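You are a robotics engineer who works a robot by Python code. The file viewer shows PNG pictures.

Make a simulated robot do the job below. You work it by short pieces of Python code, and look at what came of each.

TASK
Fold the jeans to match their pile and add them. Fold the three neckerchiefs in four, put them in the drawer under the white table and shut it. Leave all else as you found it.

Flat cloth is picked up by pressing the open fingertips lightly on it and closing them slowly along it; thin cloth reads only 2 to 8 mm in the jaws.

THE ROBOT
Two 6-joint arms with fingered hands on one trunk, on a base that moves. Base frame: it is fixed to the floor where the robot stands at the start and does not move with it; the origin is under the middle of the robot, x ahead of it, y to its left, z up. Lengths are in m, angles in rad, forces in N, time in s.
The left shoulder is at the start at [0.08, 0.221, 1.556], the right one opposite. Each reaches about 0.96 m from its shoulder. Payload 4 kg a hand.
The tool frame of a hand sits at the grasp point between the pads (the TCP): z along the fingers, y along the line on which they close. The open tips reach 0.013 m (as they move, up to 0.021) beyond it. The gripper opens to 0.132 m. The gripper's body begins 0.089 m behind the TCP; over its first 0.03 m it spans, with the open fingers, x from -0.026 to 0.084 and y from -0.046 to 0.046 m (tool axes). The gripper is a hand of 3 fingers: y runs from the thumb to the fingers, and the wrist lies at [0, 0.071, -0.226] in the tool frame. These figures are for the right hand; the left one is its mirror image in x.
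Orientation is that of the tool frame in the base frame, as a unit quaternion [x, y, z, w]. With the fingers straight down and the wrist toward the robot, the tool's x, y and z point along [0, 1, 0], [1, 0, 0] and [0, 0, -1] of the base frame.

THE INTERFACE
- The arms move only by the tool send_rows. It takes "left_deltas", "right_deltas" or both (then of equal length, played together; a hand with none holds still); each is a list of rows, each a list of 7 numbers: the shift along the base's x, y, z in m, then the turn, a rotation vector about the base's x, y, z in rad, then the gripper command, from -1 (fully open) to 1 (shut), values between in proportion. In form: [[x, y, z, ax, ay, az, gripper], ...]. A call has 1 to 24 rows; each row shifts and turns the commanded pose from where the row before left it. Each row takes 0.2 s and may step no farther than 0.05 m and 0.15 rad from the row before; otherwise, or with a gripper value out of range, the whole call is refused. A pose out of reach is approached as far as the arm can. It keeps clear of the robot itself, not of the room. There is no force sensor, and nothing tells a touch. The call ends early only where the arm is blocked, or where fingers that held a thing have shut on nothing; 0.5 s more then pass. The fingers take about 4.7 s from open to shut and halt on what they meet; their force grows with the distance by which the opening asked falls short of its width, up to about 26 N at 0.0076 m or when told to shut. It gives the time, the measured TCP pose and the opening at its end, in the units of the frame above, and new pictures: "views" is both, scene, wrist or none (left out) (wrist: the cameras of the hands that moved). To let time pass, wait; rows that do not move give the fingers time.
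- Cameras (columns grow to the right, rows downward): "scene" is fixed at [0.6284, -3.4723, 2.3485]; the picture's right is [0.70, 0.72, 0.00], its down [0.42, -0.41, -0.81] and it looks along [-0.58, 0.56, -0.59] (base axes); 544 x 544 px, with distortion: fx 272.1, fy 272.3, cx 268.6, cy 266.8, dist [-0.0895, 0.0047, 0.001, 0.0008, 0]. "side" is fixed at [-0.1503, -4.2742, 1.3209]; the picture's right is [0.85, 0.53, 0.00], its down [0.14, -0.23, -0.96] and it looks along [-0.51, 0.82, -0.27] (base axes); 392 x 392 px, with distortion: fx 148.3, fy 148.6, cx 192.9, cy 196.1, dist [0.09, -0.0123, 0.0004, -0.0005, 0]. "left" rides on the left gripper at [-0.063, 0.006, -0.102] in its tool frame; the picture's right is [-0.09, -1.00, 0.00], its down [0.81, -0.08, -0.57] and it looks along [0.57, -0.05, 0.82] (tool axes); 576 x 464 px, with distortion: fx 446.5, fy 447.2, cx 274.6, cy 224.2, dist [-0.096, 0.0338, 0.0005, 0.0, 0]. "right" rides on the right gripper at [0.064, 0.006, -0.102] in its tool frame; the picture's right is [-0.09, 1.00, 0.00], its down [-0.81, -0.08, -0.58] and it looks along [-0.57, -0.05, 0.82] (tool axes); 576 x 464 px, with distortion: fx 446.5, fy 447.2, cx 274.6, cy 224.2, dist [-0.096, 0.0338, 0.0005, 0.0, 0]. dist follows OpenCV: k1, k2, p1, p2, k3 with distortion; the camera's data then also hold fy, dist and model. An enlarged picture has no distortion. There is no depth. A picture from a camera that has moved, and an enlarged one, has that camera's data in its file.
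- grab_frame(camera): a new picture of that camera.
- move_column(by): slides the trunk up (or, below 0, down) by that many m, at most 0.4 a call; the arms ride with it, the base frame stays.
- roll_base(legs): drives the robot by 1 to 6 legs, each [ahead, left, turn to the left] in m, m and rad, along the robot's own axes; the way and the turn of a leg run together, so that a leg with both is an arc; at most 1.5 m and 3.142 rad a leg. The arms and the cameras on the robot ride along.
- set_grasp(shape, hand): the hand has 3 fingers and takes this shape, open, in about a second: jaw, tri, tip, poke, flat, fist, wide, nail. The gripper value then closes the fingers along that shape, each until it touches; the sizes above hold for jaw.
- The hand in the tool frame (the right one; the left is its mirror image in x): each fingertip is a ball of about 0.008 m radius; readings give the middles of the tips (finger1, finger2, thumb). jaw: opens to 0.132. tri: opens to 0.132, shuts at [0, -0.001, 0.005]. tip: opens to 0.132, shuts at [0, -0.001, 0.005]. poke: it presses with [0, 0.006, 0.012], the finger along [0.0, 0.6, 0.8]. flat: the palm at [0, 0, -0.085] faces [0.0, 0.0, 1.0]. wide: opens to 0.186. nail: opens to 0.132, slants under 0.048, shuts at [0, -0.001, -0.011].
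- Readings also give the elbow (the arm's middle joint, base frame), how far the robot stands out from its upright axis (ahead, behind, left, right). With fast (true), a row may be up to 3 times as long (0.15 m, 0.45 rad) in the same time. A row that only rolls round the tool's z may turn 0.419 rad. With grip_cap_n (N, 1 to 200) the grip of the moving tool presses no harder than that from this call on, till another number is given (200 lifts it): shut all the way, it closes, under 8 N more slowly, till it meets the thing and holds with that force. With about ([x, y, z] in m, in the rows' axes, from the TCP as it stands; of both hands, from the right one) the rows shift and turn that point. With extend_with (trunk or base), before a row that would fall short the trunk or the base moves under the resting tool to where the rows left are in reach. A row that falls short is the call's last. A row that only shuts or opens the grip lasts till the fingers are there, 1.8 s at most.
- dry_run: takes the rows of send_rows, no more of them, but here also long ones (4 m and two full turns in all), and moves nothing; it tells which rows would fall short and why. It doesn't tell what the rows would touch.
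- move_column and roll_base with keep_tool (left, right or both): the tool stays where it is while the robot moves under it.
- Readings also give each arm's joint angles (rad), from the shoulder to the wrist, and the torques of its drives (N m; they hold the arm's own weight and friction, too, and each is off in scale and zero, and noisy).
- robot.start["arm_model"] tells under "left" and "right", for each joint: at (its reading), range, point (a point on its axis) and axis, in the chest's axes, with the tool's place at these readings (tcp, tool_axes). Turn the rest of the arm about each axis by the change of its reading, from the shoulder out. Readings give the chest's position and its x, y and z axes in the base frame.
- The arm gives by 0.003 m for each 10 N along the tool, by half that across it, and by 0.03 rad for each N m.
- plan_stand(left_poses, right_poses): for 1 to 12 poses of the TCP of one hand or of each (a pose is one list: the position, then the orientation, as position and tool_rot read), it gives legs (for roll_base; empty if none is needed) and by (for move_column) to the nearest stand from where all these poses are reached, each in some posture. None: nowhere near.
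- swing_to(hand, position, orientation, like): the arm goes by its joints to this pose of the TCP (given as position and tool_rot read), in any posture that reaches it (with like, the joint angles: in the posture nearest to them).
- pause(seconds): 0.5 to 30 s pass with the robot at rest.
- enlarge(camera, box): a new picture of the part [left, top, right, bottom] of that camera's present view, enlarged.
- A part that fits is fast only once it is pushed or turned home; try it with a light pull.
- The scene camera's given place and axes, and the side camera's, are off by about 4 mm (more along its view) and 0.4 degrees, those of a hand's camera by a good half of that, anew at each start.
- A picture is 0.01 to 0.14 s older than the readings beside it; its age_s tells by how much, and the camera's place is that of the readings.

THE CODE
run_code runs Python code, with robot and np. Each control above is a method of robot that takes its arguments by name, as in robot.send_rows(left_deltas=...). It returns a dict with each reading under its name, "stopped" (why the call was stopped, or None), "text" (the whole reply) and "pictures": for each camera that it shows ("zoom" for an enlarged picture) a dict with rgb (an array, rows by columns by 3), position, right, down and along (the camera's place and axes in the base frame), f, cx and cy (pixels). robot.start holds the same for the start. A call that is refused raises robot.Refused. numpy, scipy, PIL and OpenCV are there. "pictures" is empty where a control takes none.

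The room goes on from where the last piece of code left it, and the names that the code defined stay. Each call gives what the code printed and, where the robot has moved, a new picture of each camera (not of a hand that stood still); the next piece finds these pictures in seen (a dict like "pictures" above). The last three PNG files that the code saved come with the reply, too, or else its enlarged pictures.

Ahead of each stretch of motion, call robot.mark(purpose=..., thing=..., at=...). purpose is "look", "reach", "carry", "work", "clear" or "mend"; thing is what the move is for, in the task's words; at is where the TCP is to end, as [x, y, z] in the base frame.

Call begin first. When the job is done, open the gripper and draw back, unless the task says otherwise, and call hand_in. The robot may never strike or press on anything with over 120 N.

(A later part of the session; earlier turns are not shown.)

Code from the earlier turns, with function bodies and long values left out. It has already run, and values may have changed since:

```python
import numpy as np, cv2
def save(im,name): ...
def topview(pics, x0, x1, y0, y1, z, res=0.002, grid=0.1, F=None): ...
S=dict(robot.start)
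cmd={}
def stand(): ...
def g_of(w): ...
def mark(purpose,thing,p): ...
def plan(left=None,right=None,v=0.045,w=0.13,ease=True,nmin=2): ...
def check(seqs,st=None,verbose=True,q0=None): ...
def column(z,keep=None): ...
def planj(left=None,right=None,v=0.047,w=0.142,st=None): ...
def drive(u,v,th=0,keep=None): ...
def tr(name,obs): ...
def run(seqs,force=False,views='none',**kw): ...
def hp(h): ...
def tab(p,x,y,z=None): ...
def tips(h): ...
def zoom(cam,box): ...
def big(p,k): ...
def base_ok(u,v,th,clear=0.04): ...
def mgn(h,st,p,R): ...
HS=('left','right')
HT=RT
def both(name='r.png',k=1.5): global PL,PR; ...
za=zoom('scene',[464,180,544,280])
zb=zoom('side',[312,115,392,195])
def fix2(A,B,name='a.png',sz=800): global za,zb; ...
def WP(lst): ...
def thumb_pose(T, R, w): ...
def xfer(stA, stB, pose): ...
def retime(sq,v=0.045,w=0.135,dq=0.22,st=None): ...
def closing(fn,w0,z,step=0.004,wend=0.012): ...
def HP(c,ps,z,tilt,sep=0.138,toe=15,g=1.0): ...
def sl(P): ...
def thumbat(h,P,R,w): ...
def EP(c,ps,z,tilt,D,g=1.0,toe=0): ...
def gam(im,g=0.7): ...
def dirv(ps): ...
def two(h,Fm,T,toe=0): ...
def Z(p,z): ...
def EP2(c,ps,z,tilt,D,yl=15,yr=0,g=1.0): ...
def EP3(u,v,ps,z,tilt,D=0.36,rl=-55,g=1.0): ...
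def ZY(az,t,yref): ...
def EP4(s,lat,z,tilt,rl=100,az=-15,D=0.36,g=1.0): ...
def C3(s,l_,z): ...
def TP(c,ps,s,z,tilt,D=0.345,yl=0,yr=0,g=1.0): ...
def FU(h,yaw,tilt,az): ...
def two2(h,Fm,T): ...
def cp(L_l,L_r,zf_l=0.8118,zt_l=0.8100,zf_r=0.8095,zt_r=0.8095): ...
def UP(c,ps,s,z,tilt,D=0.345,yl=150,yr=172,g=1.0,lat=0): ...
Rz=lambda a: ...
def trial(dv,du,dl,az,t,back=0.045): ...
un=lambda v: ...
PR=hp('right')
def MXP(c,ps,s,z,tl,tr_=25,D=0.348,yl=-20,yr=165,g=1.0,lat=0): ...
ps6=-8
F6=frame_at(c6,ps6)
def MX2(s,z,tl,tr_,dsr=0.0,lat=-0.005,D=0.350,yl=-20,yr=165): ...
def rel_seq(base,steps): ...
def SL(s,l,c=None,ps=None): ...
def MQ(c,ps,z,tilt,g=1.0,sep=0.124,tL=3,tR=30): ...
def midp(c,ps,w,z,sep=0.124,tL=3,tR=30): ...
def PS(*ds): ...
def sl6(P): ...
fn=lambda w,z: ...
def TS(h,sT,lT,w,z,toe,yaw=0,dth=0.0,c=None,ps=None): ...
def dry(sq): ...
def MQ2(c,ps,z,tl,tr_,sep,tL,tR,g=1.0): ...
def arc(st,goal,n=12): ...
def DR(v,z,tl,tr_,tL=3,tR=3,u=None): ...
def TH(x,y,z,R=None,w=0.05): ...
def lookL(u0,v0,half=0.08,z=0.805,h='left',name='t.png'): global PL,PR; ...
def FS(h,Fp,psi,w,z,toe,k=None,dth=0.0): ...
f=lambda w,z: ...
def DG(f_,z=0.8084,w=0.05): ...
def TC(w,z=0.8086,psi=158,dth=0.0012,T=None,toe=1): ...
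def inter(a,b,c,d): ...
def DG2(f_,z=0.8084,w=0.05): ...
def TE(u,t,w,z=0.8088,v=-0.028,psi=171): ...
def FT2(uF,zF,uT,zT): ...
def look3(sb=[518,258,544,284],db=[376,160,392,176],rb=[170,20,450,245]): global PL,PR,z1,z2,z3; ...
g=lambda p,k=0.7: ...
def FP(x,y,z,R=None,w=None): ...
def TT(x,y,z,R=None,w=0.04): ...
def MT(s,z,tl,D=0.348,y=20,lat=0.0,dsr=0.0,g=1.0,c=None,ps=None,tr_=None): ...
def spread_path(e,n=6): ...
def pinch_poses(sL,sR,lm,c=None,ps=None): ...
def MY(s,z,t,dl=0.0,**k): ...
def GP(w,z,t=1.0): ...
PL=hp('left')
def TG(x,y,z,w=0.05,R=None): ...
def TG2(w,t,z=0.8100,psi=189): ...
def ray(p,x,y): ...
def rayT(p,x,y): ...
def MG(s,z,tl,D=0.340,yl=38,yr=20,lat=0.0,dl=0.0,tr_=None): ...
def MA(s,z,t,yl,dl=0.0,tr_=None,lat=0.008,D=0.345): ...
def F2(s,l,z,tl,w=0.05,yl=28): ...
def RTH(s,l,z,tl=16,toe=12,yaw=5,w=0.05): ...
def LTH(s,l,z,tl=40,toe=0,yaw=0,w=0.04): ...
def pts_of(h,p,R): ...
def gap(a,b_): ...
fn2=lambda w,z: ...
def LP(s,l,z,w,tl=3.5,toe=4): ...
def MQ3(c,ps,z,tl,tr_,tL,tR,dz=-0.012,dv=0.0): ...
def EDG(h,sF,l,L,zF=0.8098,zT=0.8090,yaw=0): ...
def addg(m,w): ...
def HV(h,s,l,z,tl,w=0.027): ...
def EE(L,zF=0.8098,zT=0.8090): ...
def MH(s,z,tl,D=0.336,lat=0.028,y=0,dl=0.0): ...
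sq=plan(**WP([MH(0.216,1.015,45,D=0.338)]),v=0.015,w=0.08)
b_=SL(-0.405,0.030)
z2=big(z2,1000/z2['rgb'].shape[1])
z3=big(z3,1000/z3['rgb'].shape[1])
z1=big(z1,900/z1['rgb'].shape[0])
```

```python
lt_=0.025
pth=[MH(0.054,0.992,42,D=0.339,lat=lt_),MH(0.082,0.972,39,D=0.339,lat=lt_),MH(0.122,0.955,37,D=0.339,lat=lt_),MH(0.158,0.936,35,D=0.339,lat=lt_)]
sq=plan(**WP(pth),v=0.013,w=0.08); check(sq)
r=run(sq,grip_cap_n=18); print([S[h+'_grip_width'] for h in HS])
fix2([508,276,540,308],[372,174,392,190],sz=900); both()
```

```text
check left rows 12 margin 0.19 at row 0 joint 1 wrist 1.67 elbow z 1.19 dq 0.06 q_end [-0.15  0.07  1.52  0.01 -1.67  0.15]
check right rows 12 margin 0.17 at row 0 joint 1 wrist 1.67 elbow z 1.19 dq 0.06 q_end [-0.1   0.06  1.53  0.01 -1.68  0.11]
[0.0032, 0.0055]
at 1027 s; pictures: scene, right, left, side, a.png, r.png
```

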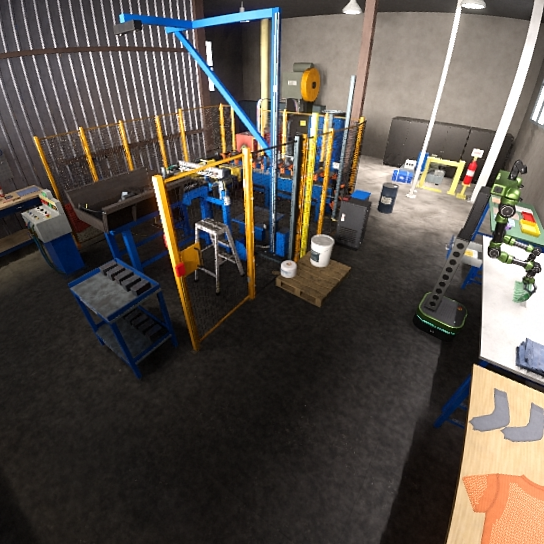

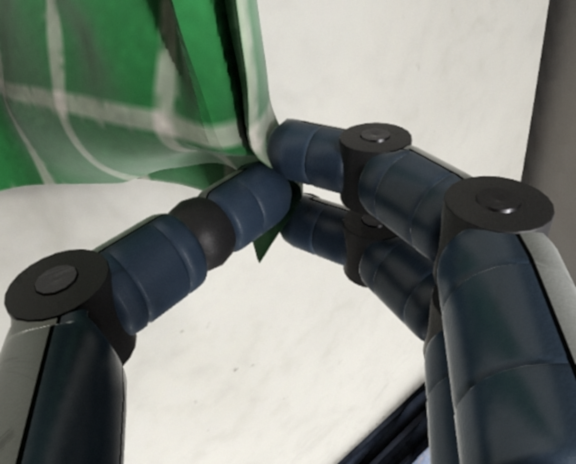

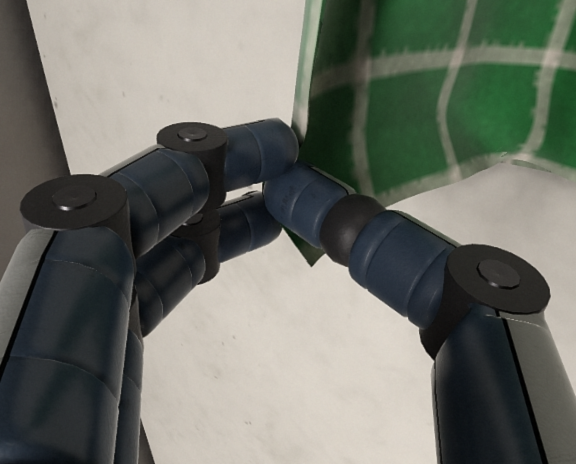

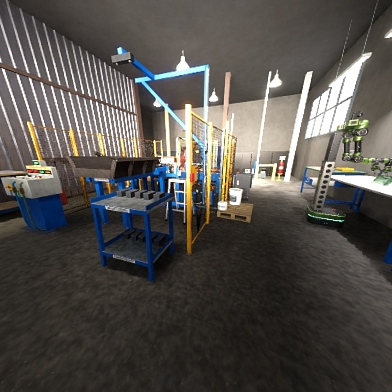

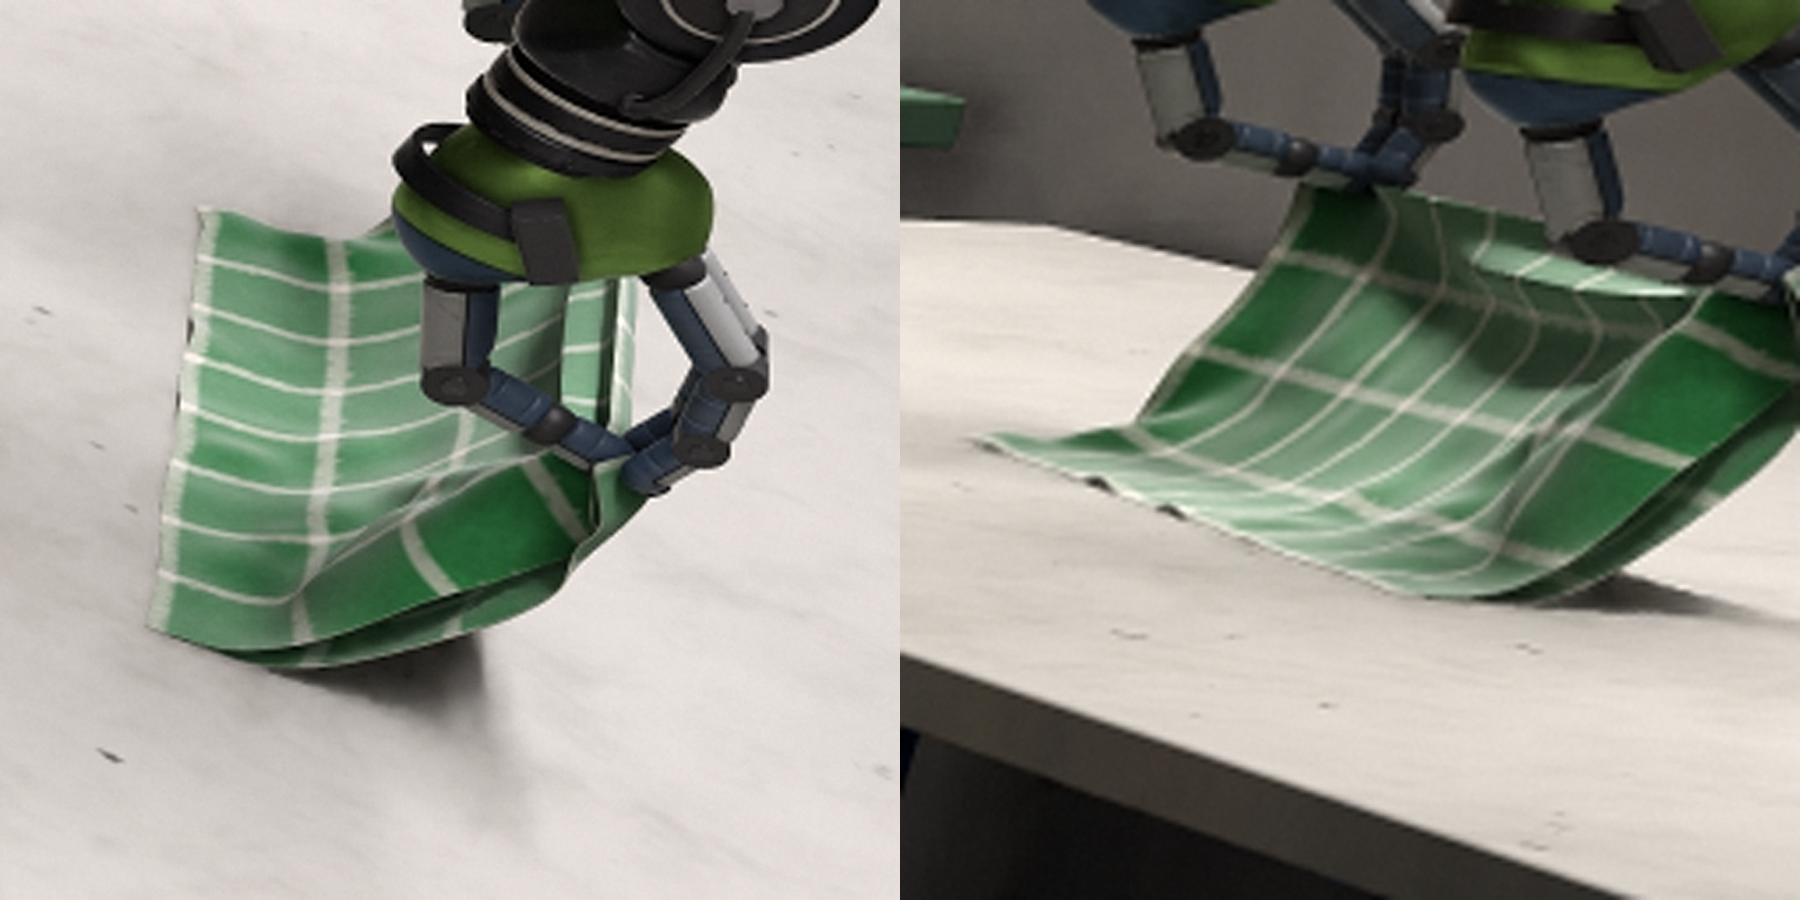

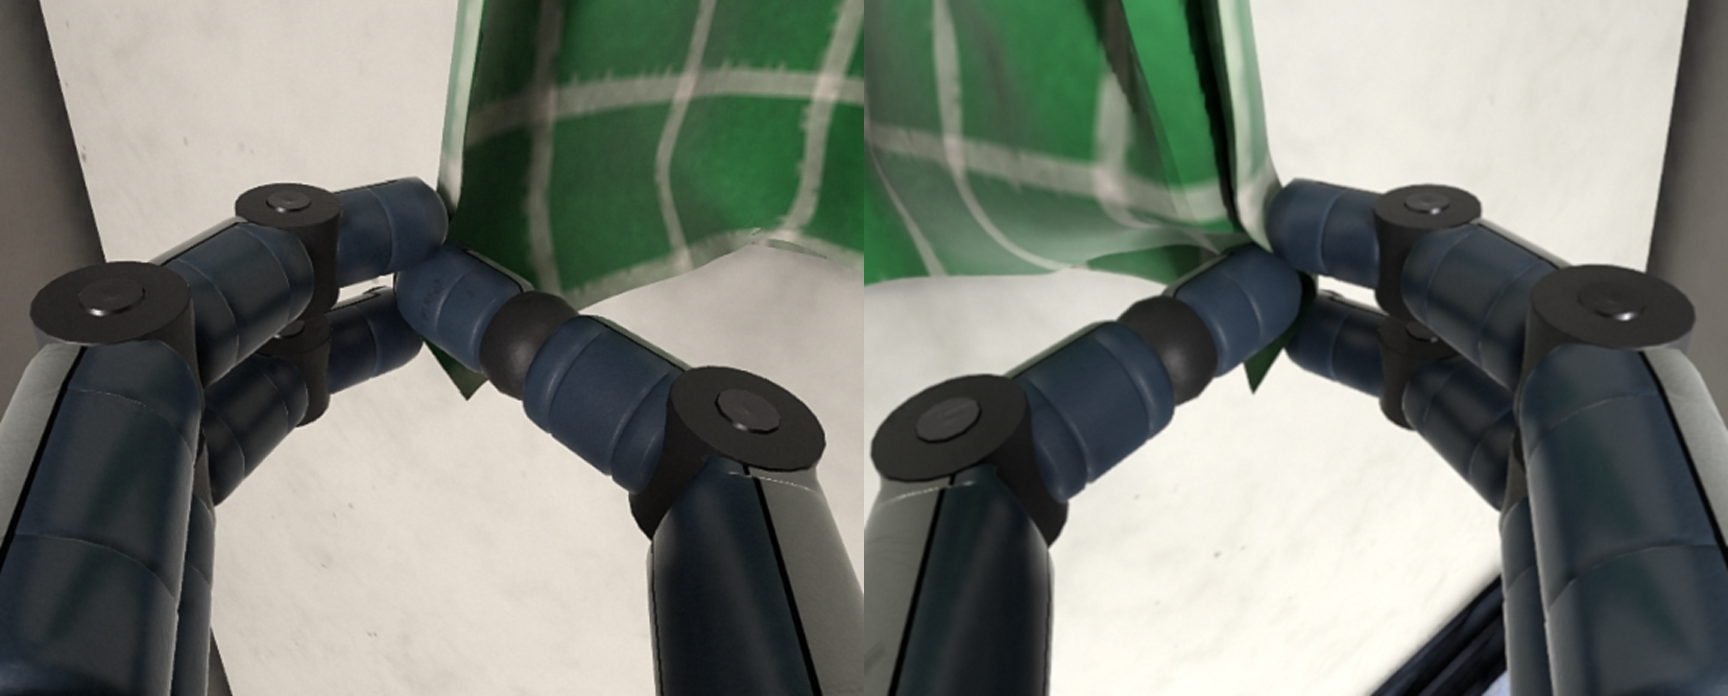

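```python
print(sl6(tab(za,198,208,0.805)),sl6(tab(za,148,628,0.805)))
r=column(1.512); print(stand(),cmd['right'][0][2])
pth=[MH(0.195,0.866,30,D=0.339,lat=lt_),MH(0.226,0.842,26,D=0.339,lat=lt_),MH(0.243,0.826,24,D=0.339,lat=lt_)]
sq=plan(**WP(pth),v=0.013,w=0.08); check(sq)
r=run(sq,grip_cap_n=18); print([S[h+'_grip_width'] for h in HS])
fix2([508,276,544,312],[372,174,392,190],sz=900); both()
save(topview([PL,PR,za],0.0,0.32,-0.22,0.28,0.806,res=0.0005,grid=0.05,F=F6),'t.png')
```

```text
[0.0531 0.2093] [ 0.0616 -0.175 ]
(np.float64(-0.14795150563249415), np.float64(-0.9038671816041769), np.float64(-0.1342364627549462), 1.5117) 0.8854
check left rows 10 margin 0.32 at row 1 joint 4 wrist 1.51 elbow z 1.14 dq 0.13 q_end [-0.12  0.54  0.69  0.03 -1.51  0.1 ]
check right rows 10 margin 0.32 at row 2 joint 4 wrist 1.52 elbow z 1.14 dq 0.13 q_end [-0.08  0.52  0.72  0.02 -1.52  0.08]
[0.0031, 0.0054]
at 1031 s; pictures: scene, right, left, side, a.png, r.png, t.png
```

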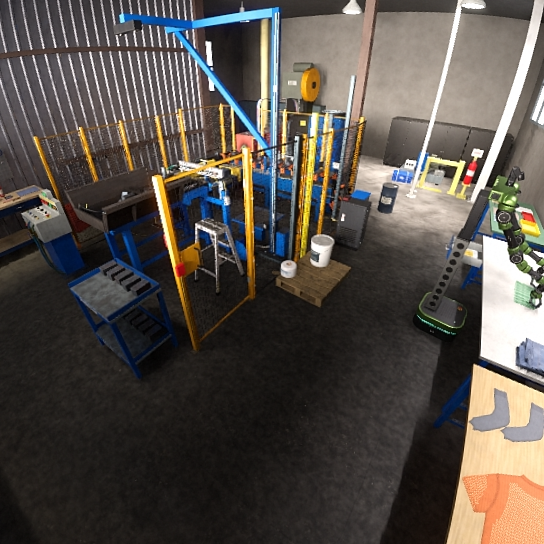

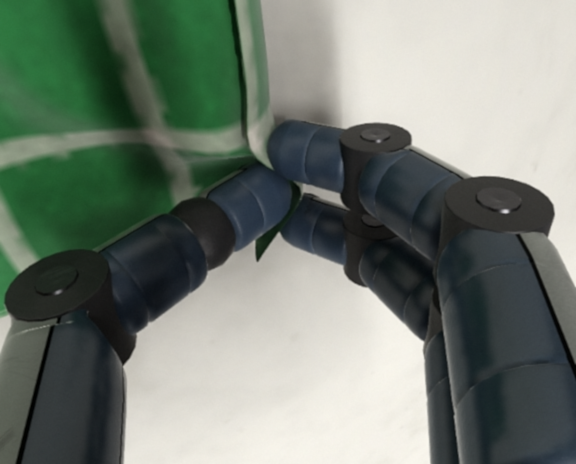

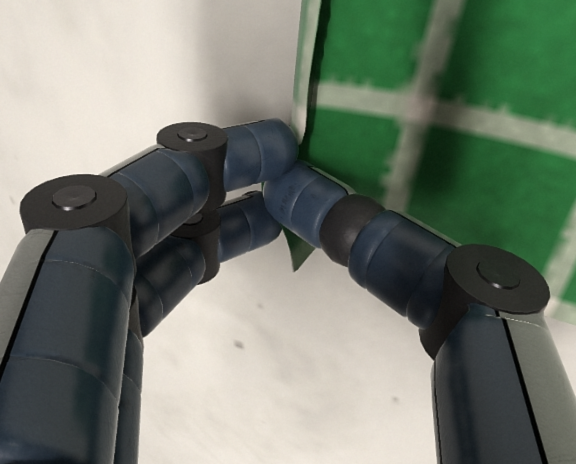

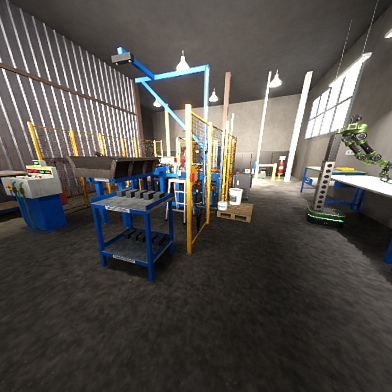

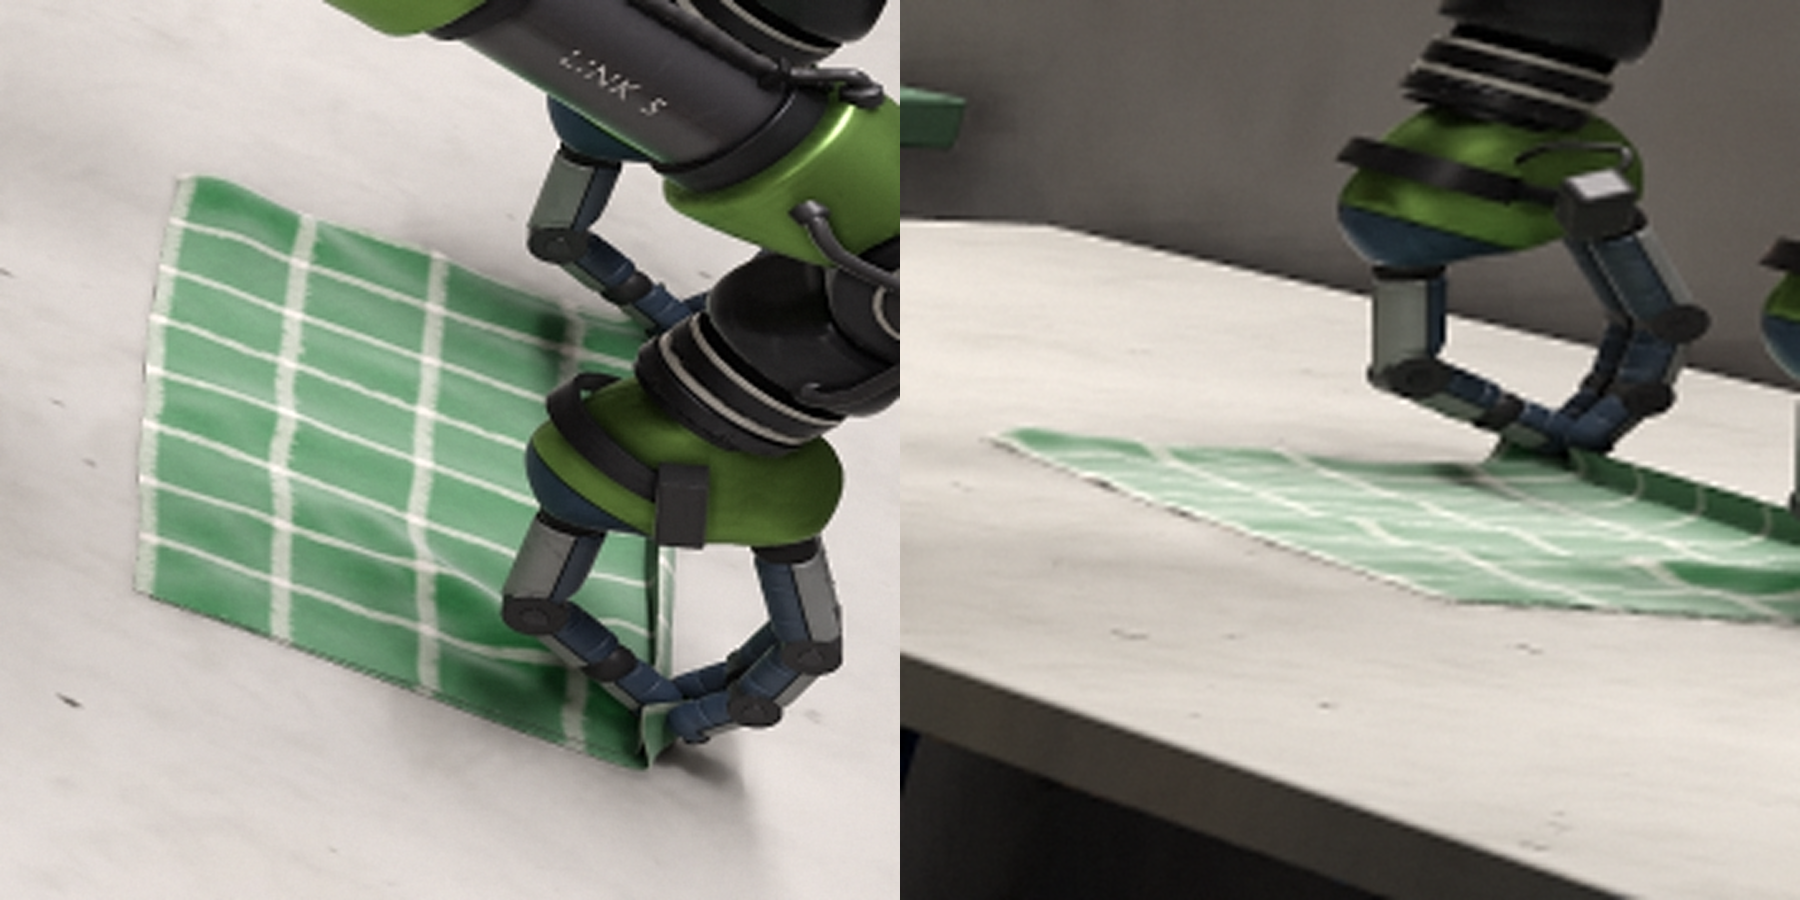

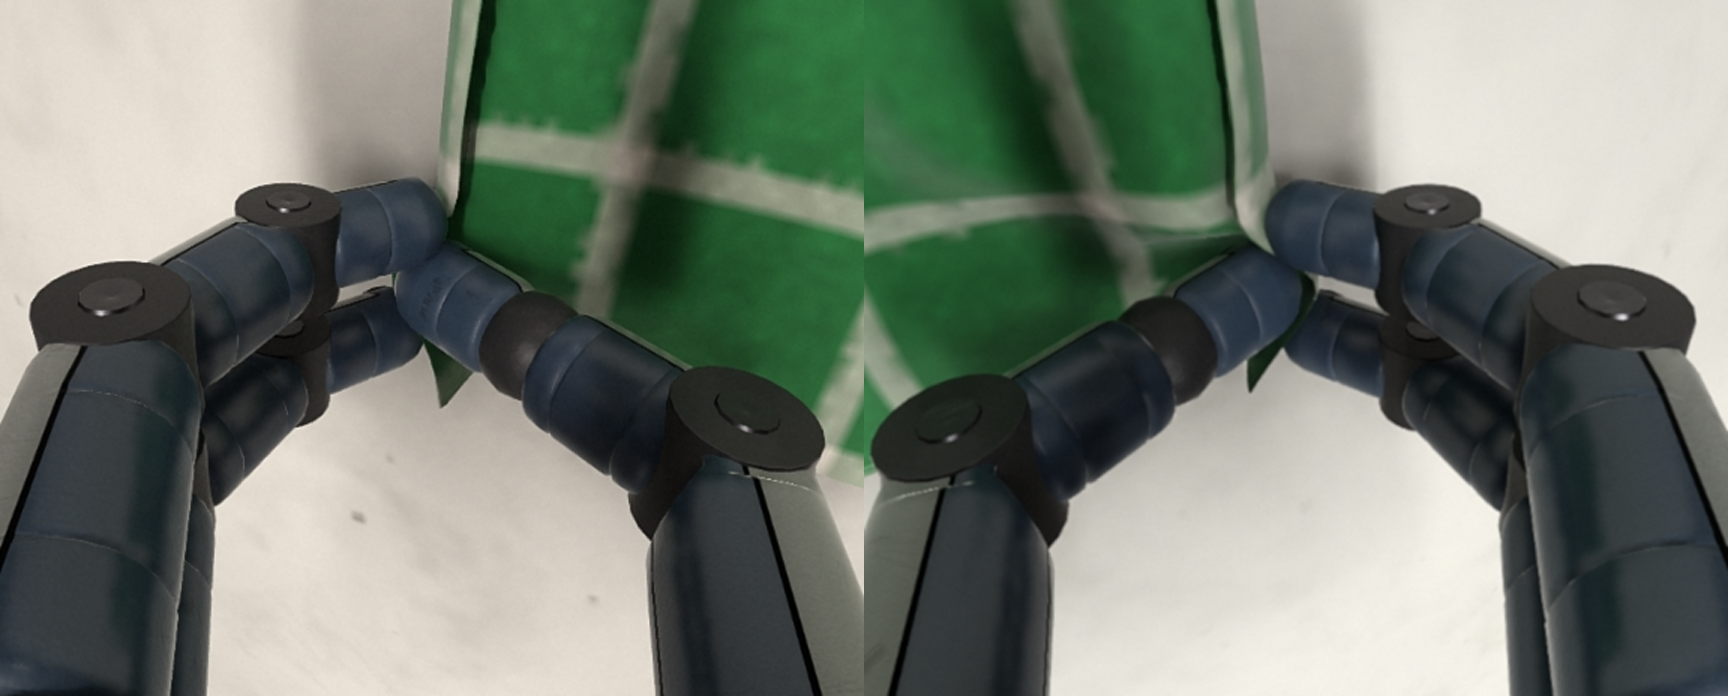

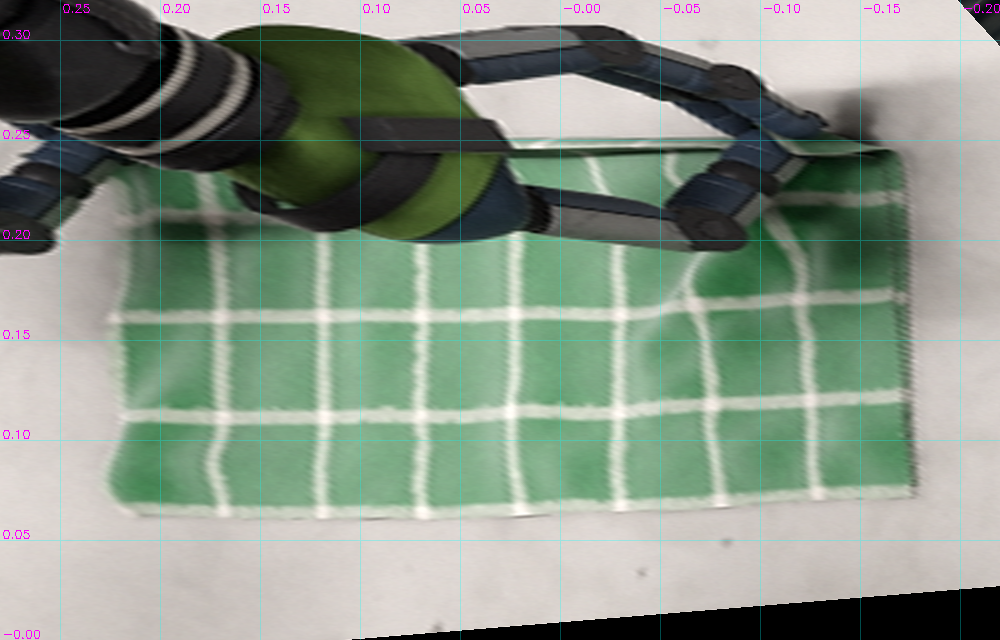

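```python
def RL(sT,zT,w,tl):
    out={}
    for h,l in (('left',lt_+0.1695),('right',lt_-0.1695)):
        R=HT(h,ps6,tl,0); T=SL(sT,l); T[2]=zT; out[h]=(thumb_pose(T,R,w),R,g_of(w))
    return out
print([(sl6(tips(h)[2]),tips(h)[2][2].round(4)) for h in HS])
rows=[RL(0.236,0.8205,0.012,24),RL(0.236,0.8205,0.018,25),RL(0.237,0.8205,0.024,26),RL(0.240,0.821,0.028,27)]
sq=WP(rows); check(sq)
mark('clear','green neckerchief',rows[-1]['right'][0]+[0.015,0,0.07])
r=run(sq)
print([(S[h+'_grip_width'],sl6(tips(h)[2]),tips(h)[2][2].round(4)) for h in HS])
fix2([508,276,544,312],[372,174,392,190],sz=900); both()
```

```text
[(array([0.2398, 0.1941]), np.float64(0.8235)), (array([ 0.2403, -0.1444]), np.float64(0.8228))]
check left rows 4 margin 0.33 at row 0 joint 2 wrist 1.48 elbow z 1.21 dq 0.02 q_end [-0.12  0.54  0.72  0.03 -1.48  0.1 ]
check right rows 4 margin 0.36 at row 0 joint 2 wrist 1.50 elbow z 1.21 dq 0.02 q_end [-0.08  0.52  0.75  0.02 -1.5   0.08]
[(0.0293, array([0.2401, 0.1946]), np.float64(0.8202)), (0.0274, array([ 0.2404, -0.1445]), np.float64(0.8207))]
at 1033 s; pictures: scene, right, left, side, a.png, r.png
```

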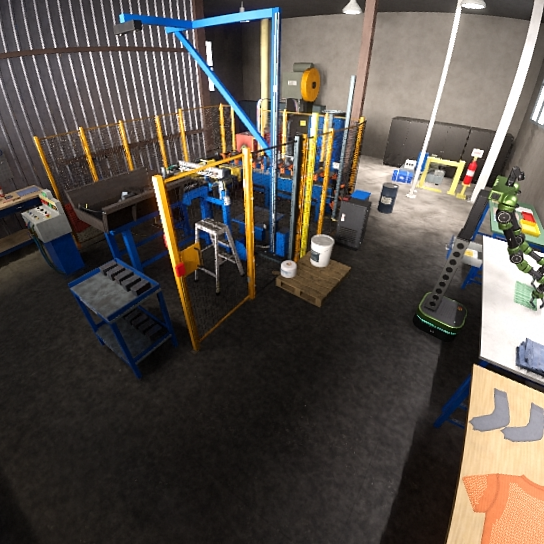

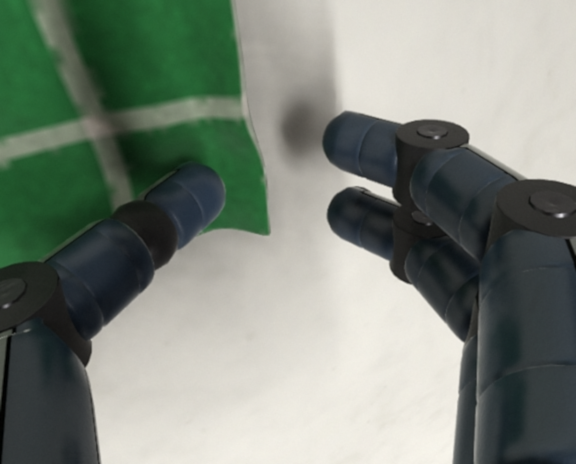

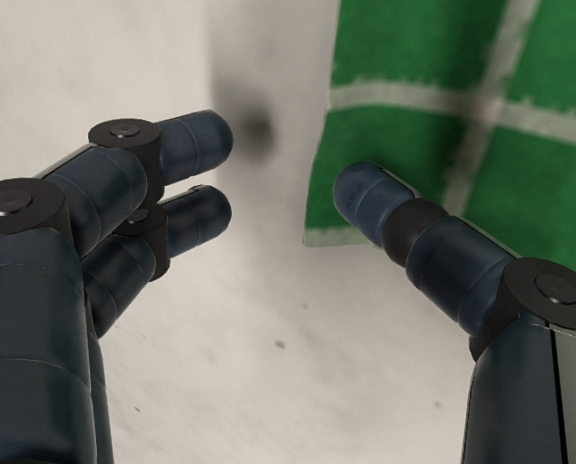

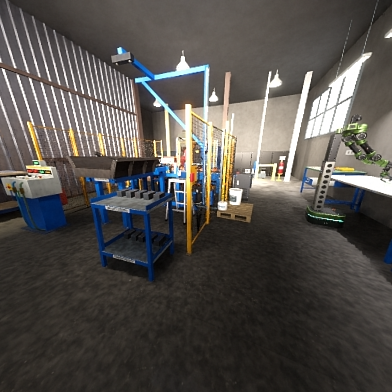

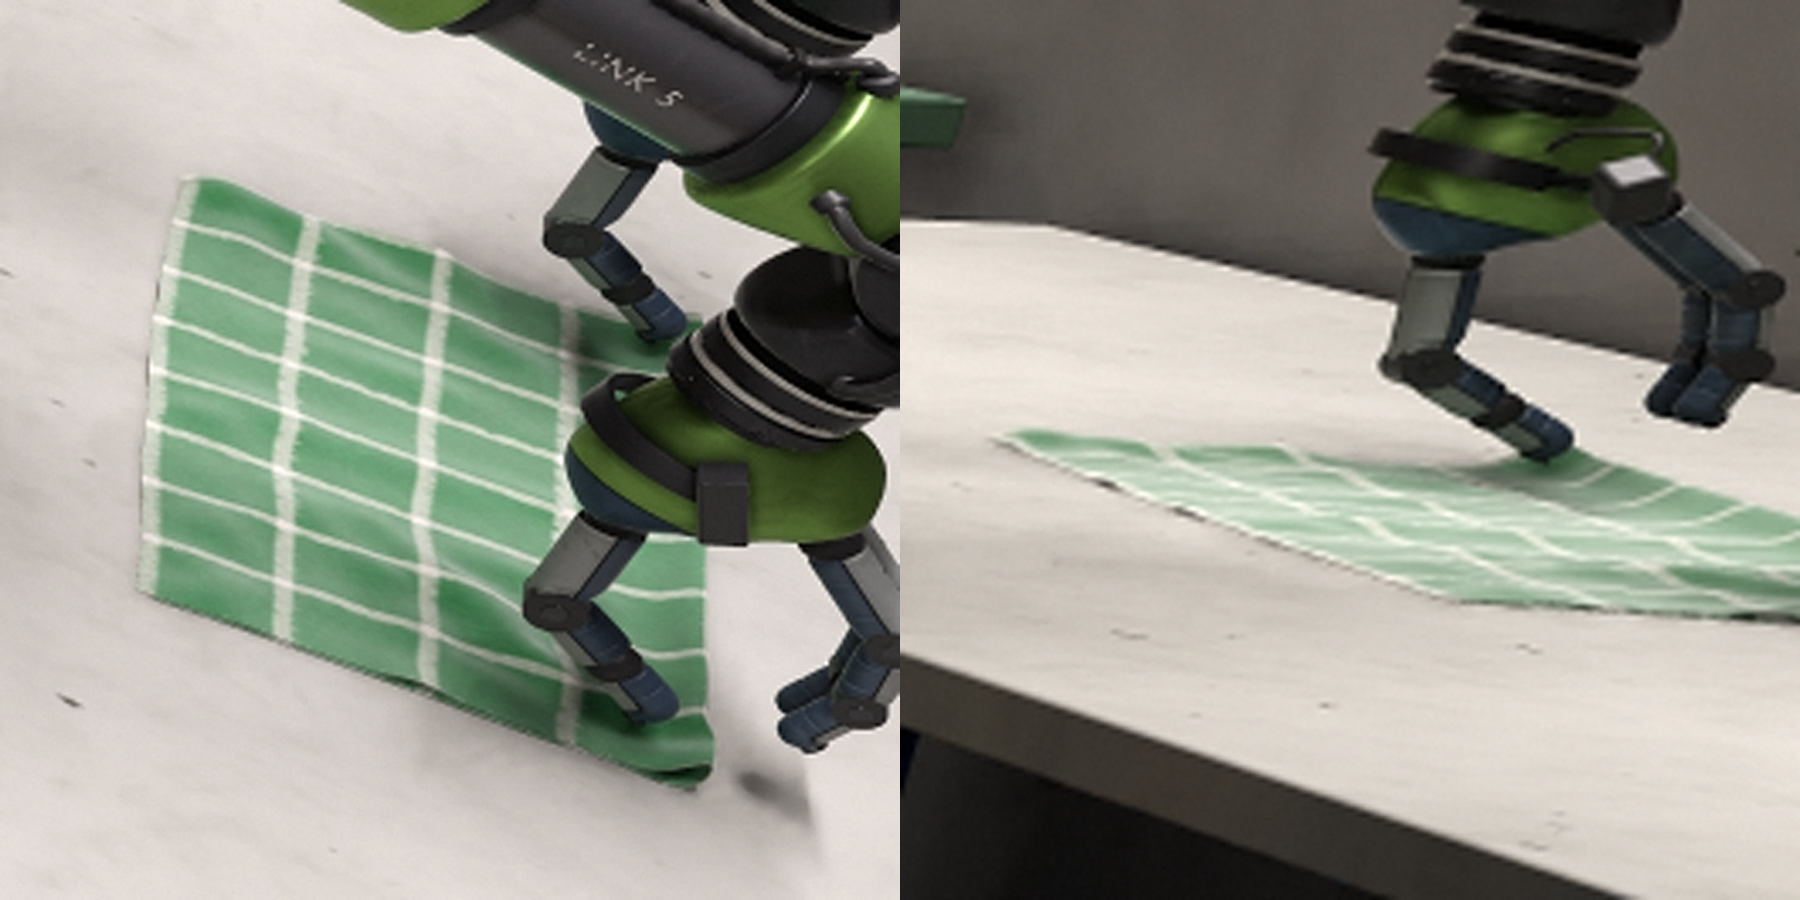

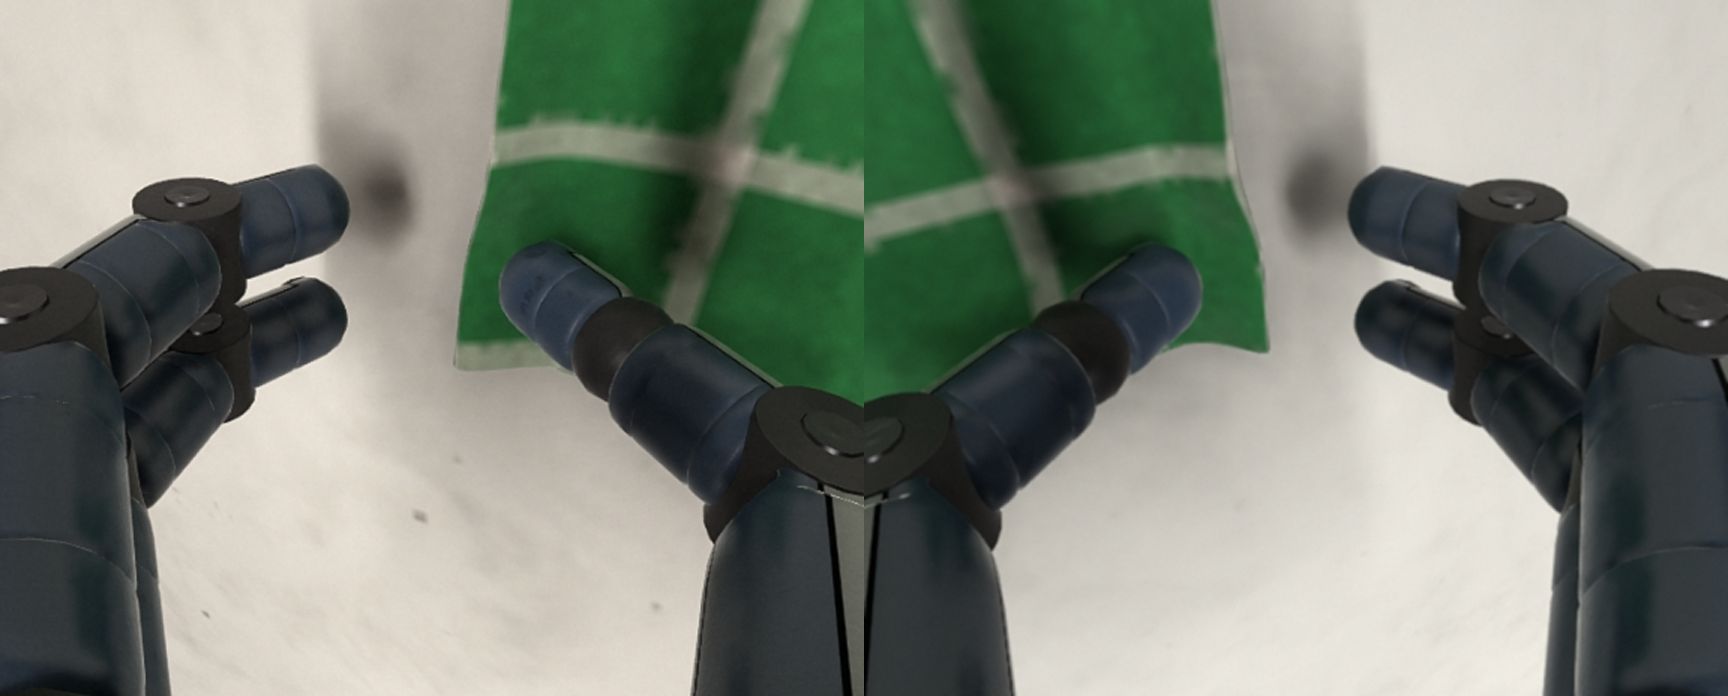

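```python
r=column(1.578)
fix2([508,276,544,312],[372,174,392,190],sz=900); both()
save(topview([za,PL,PR],0.0,0.32,-0.22,0.28,0.806,res=0.0005,grid=0.05,F=F6),'t.png')
st=stand(); stN=(-0.042,-1.062,np.radians(38),st[3])
print(base_ok(*stN[:3]),all(base_ok(*s,clear=0.03) for s in arc(st,stN)),[round(float(mgn(h,stN,p,R)[0]),2) for h,p,R in pinch_poses(0.088,0.236,0.02)])
hv={'left':TS('left',0.083,-0.018,0.06,0.856,4),'right':TS('right',0.238,-0.017,0.06,0.856,15,dth=0.002)}
tg={h:xfer(stN,st,hv[h]) for h in HS}
sq=retime(planj(left=[tg['left']],right=[tg['right']]))
check(sq); print(dry(sq)); print([gap(a,b_) for a,b_ in zip(sq['left'],sq['right'])])
for k in range(0,len(sq['left']),2): print(k,sq['left'][k][0].round(3),sq['right'][k][0].round(3))
```

```text
True True [0.34, 0.37, 0.34, 0.42, 0.63, 0.31, 0.38, 0.24]
check left rows 12 margin 0.38 at row 0 joint 2 wrist 1.27 elbow z 1.22 dq 0.12 q_end [-0.84  0.23  1.05  0.71 -1.27  1.37]
check right rows 12 margin 0.18 at row 11 joint 4 wrist 1.51 elbow z 1.23 dq 0.10 q_end [ 0.13  0.26  0.99 -0.35 -1.82 -0.99]
[]
[0.153, 0.127, 0.104, 0.083, 0.065, 0.049, 0.035, 0.024, 0.016, 0.014, 0.017, 0.021]
0 [ 0.515 -0.855  0.898] [ 0.468 -1.174  0.897]
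2 [ 0.472 -0.929  0.888] [ 0.434 -1.19   0.885]
4 [ 0.415 -0.992  0.878] [ 0.396 -1.204  0.874]
6 [ 0.346 -1.043  0.869] [ 0.355 -1.216  0.867]
8 [ 0.269 -1.081  0.863] [ 0.313 -1.226  0.863]
10 [ 0.186 -1.106  0.861] [ 0.269 -1.234  0.862]
at 1035 s; pictures: scene, right, left, side, a.png, r.png, t.png
```

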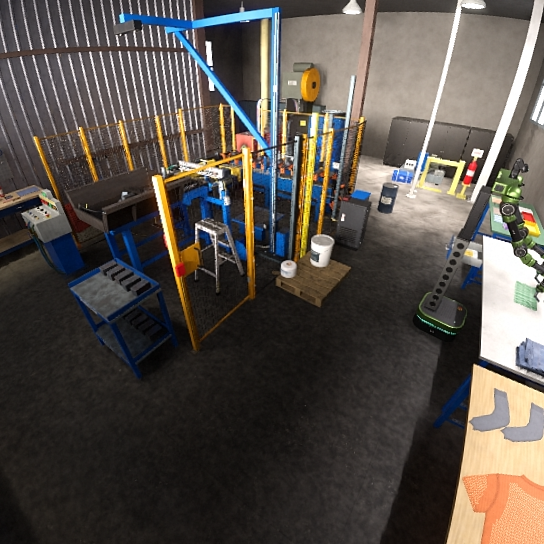

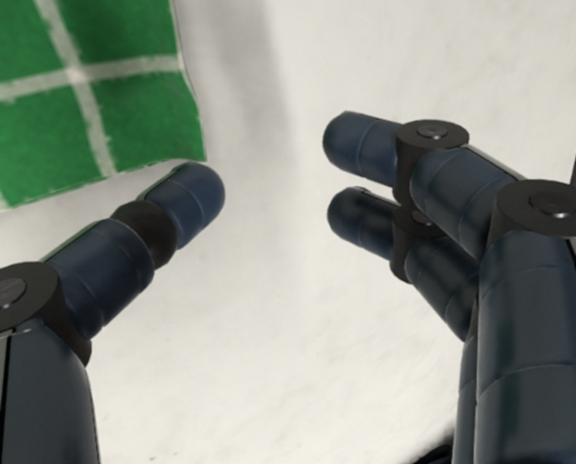

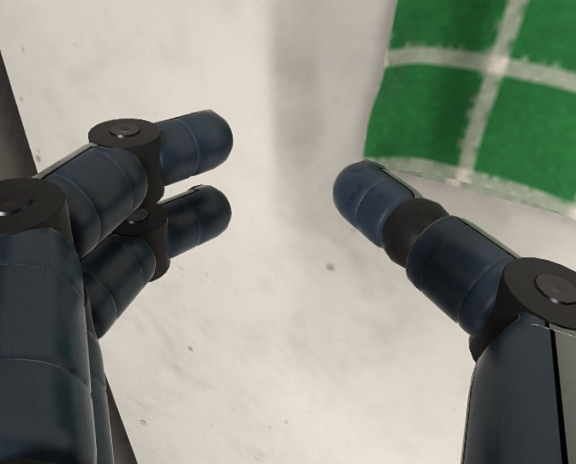

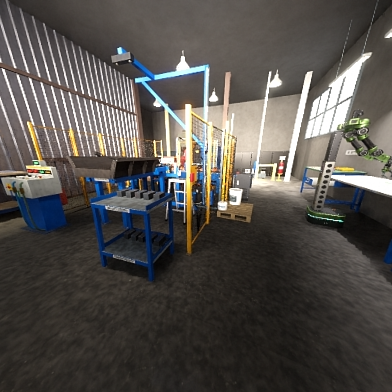

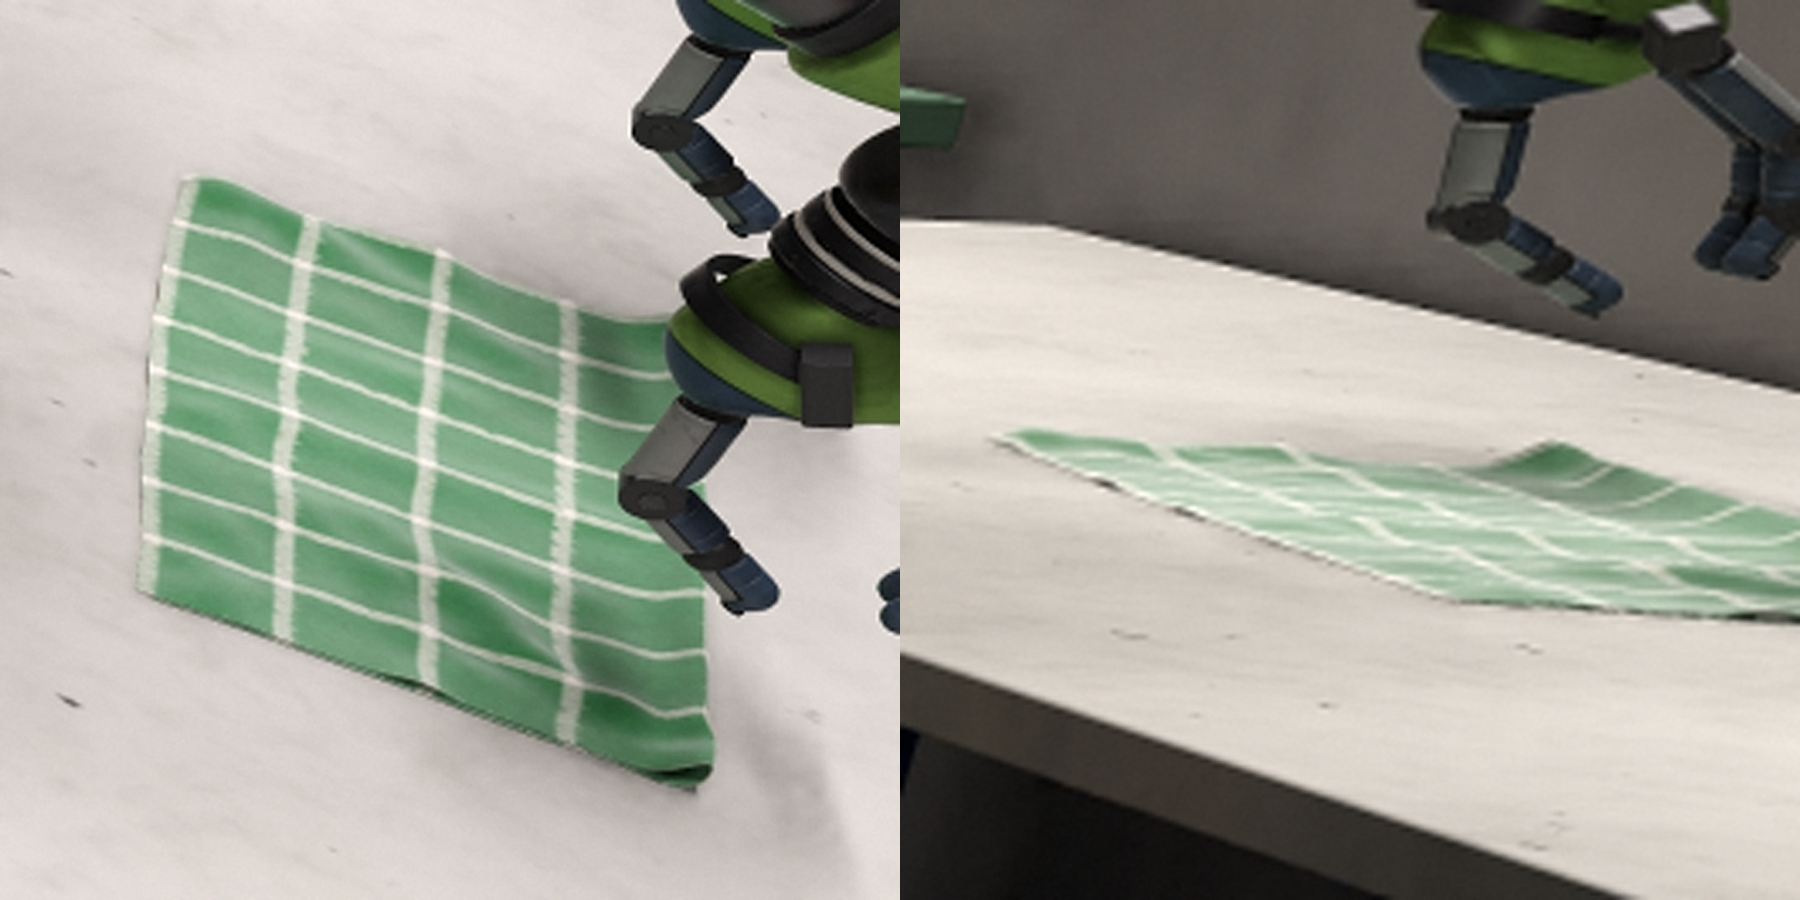

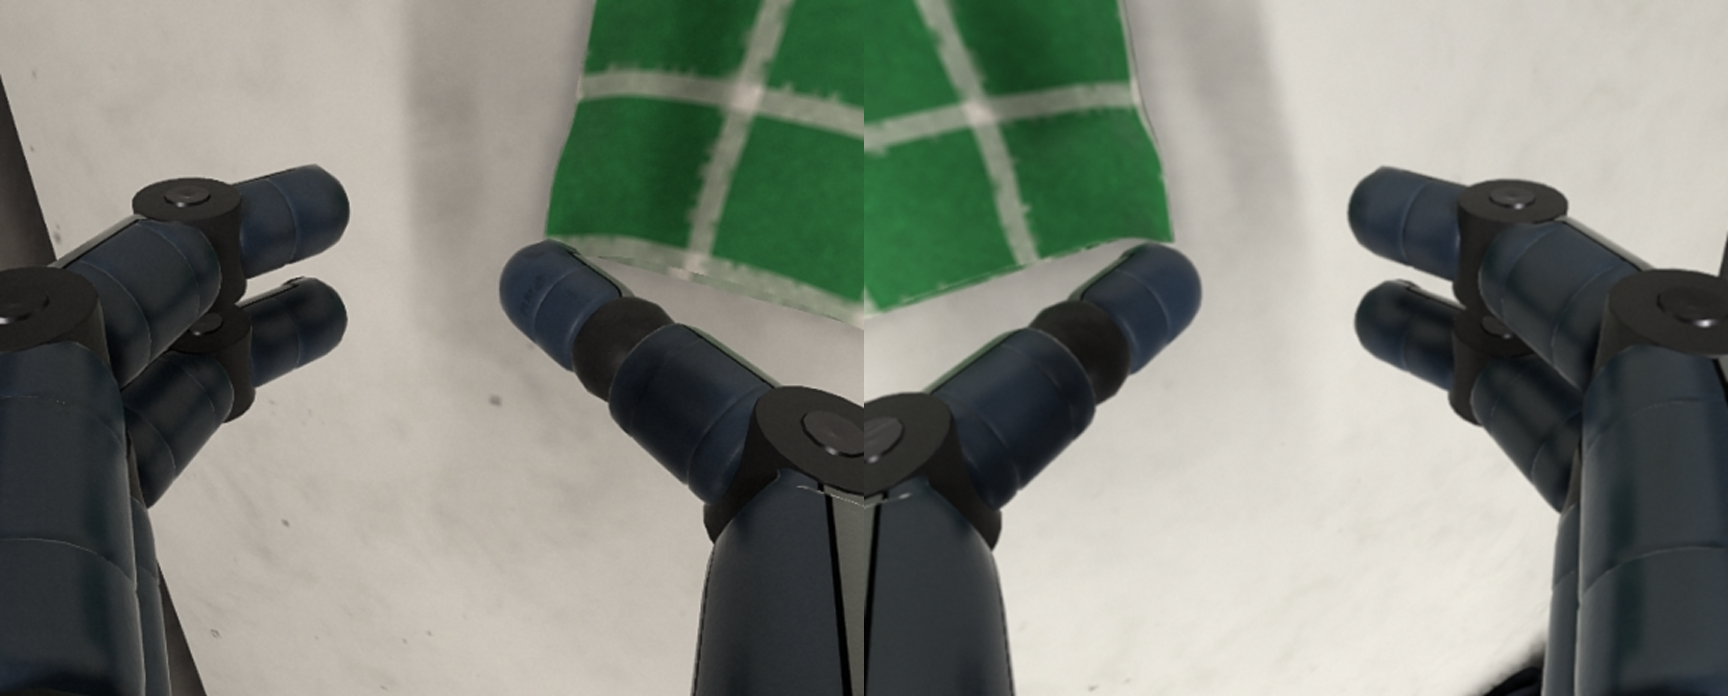

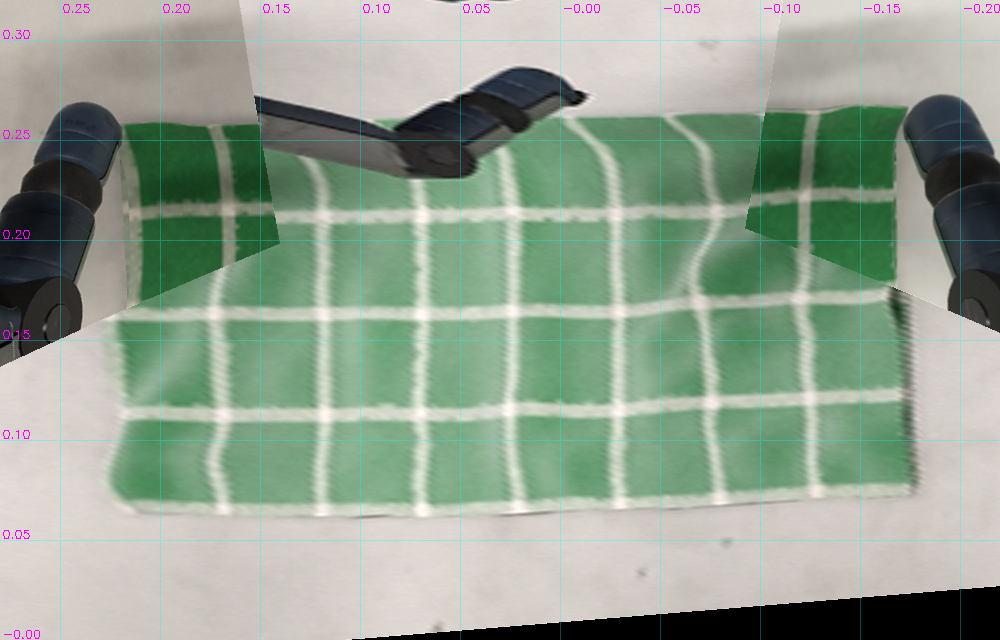

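```python
mark('reach','green neckerchief',TS('left',0.088,-0.018,0.06,0.808,3)[0])
r=run(sq)
r=drive(*stN[:3]); print(stand(), r.get('stopped'))
fix2([508,276,544,312],[372,174,392,190],sz=900); both()
im=topview([za,PR,PL],0.03,0.29,-0.11,0.15,0.8045,res=0.0003,grid=0.02,F=F6)
save(np.clip((im/255.)**0.8*255,0,255).astype(np.uint8),'t.png')
for h in HS: print(h,[sl6(t).tolist() for t in tips(h)],[t[2].round(4) for t in tips(h)])
```

```text
(np.float64(-0.04840655368948199), np.float64(-1.063281273022293), np.float64(0.6557635372450538), 1.5781) None
left [[0.0913, 0.0607], [0.0674, 0.0607], [0.0797, -0.0162]] [np.float64(0.8577), np.float64(0.856), np.float64(0.856)]
right [[0.2236, 0.0595], [0.2467, 0.0593], [0.2352, -0.0173]] [np.float64(0.865), np.float64(0.858), np.float64(0.8563)]
at 1041 s; pictures: scene, right, left, side, a.png, r.png, t.png
```

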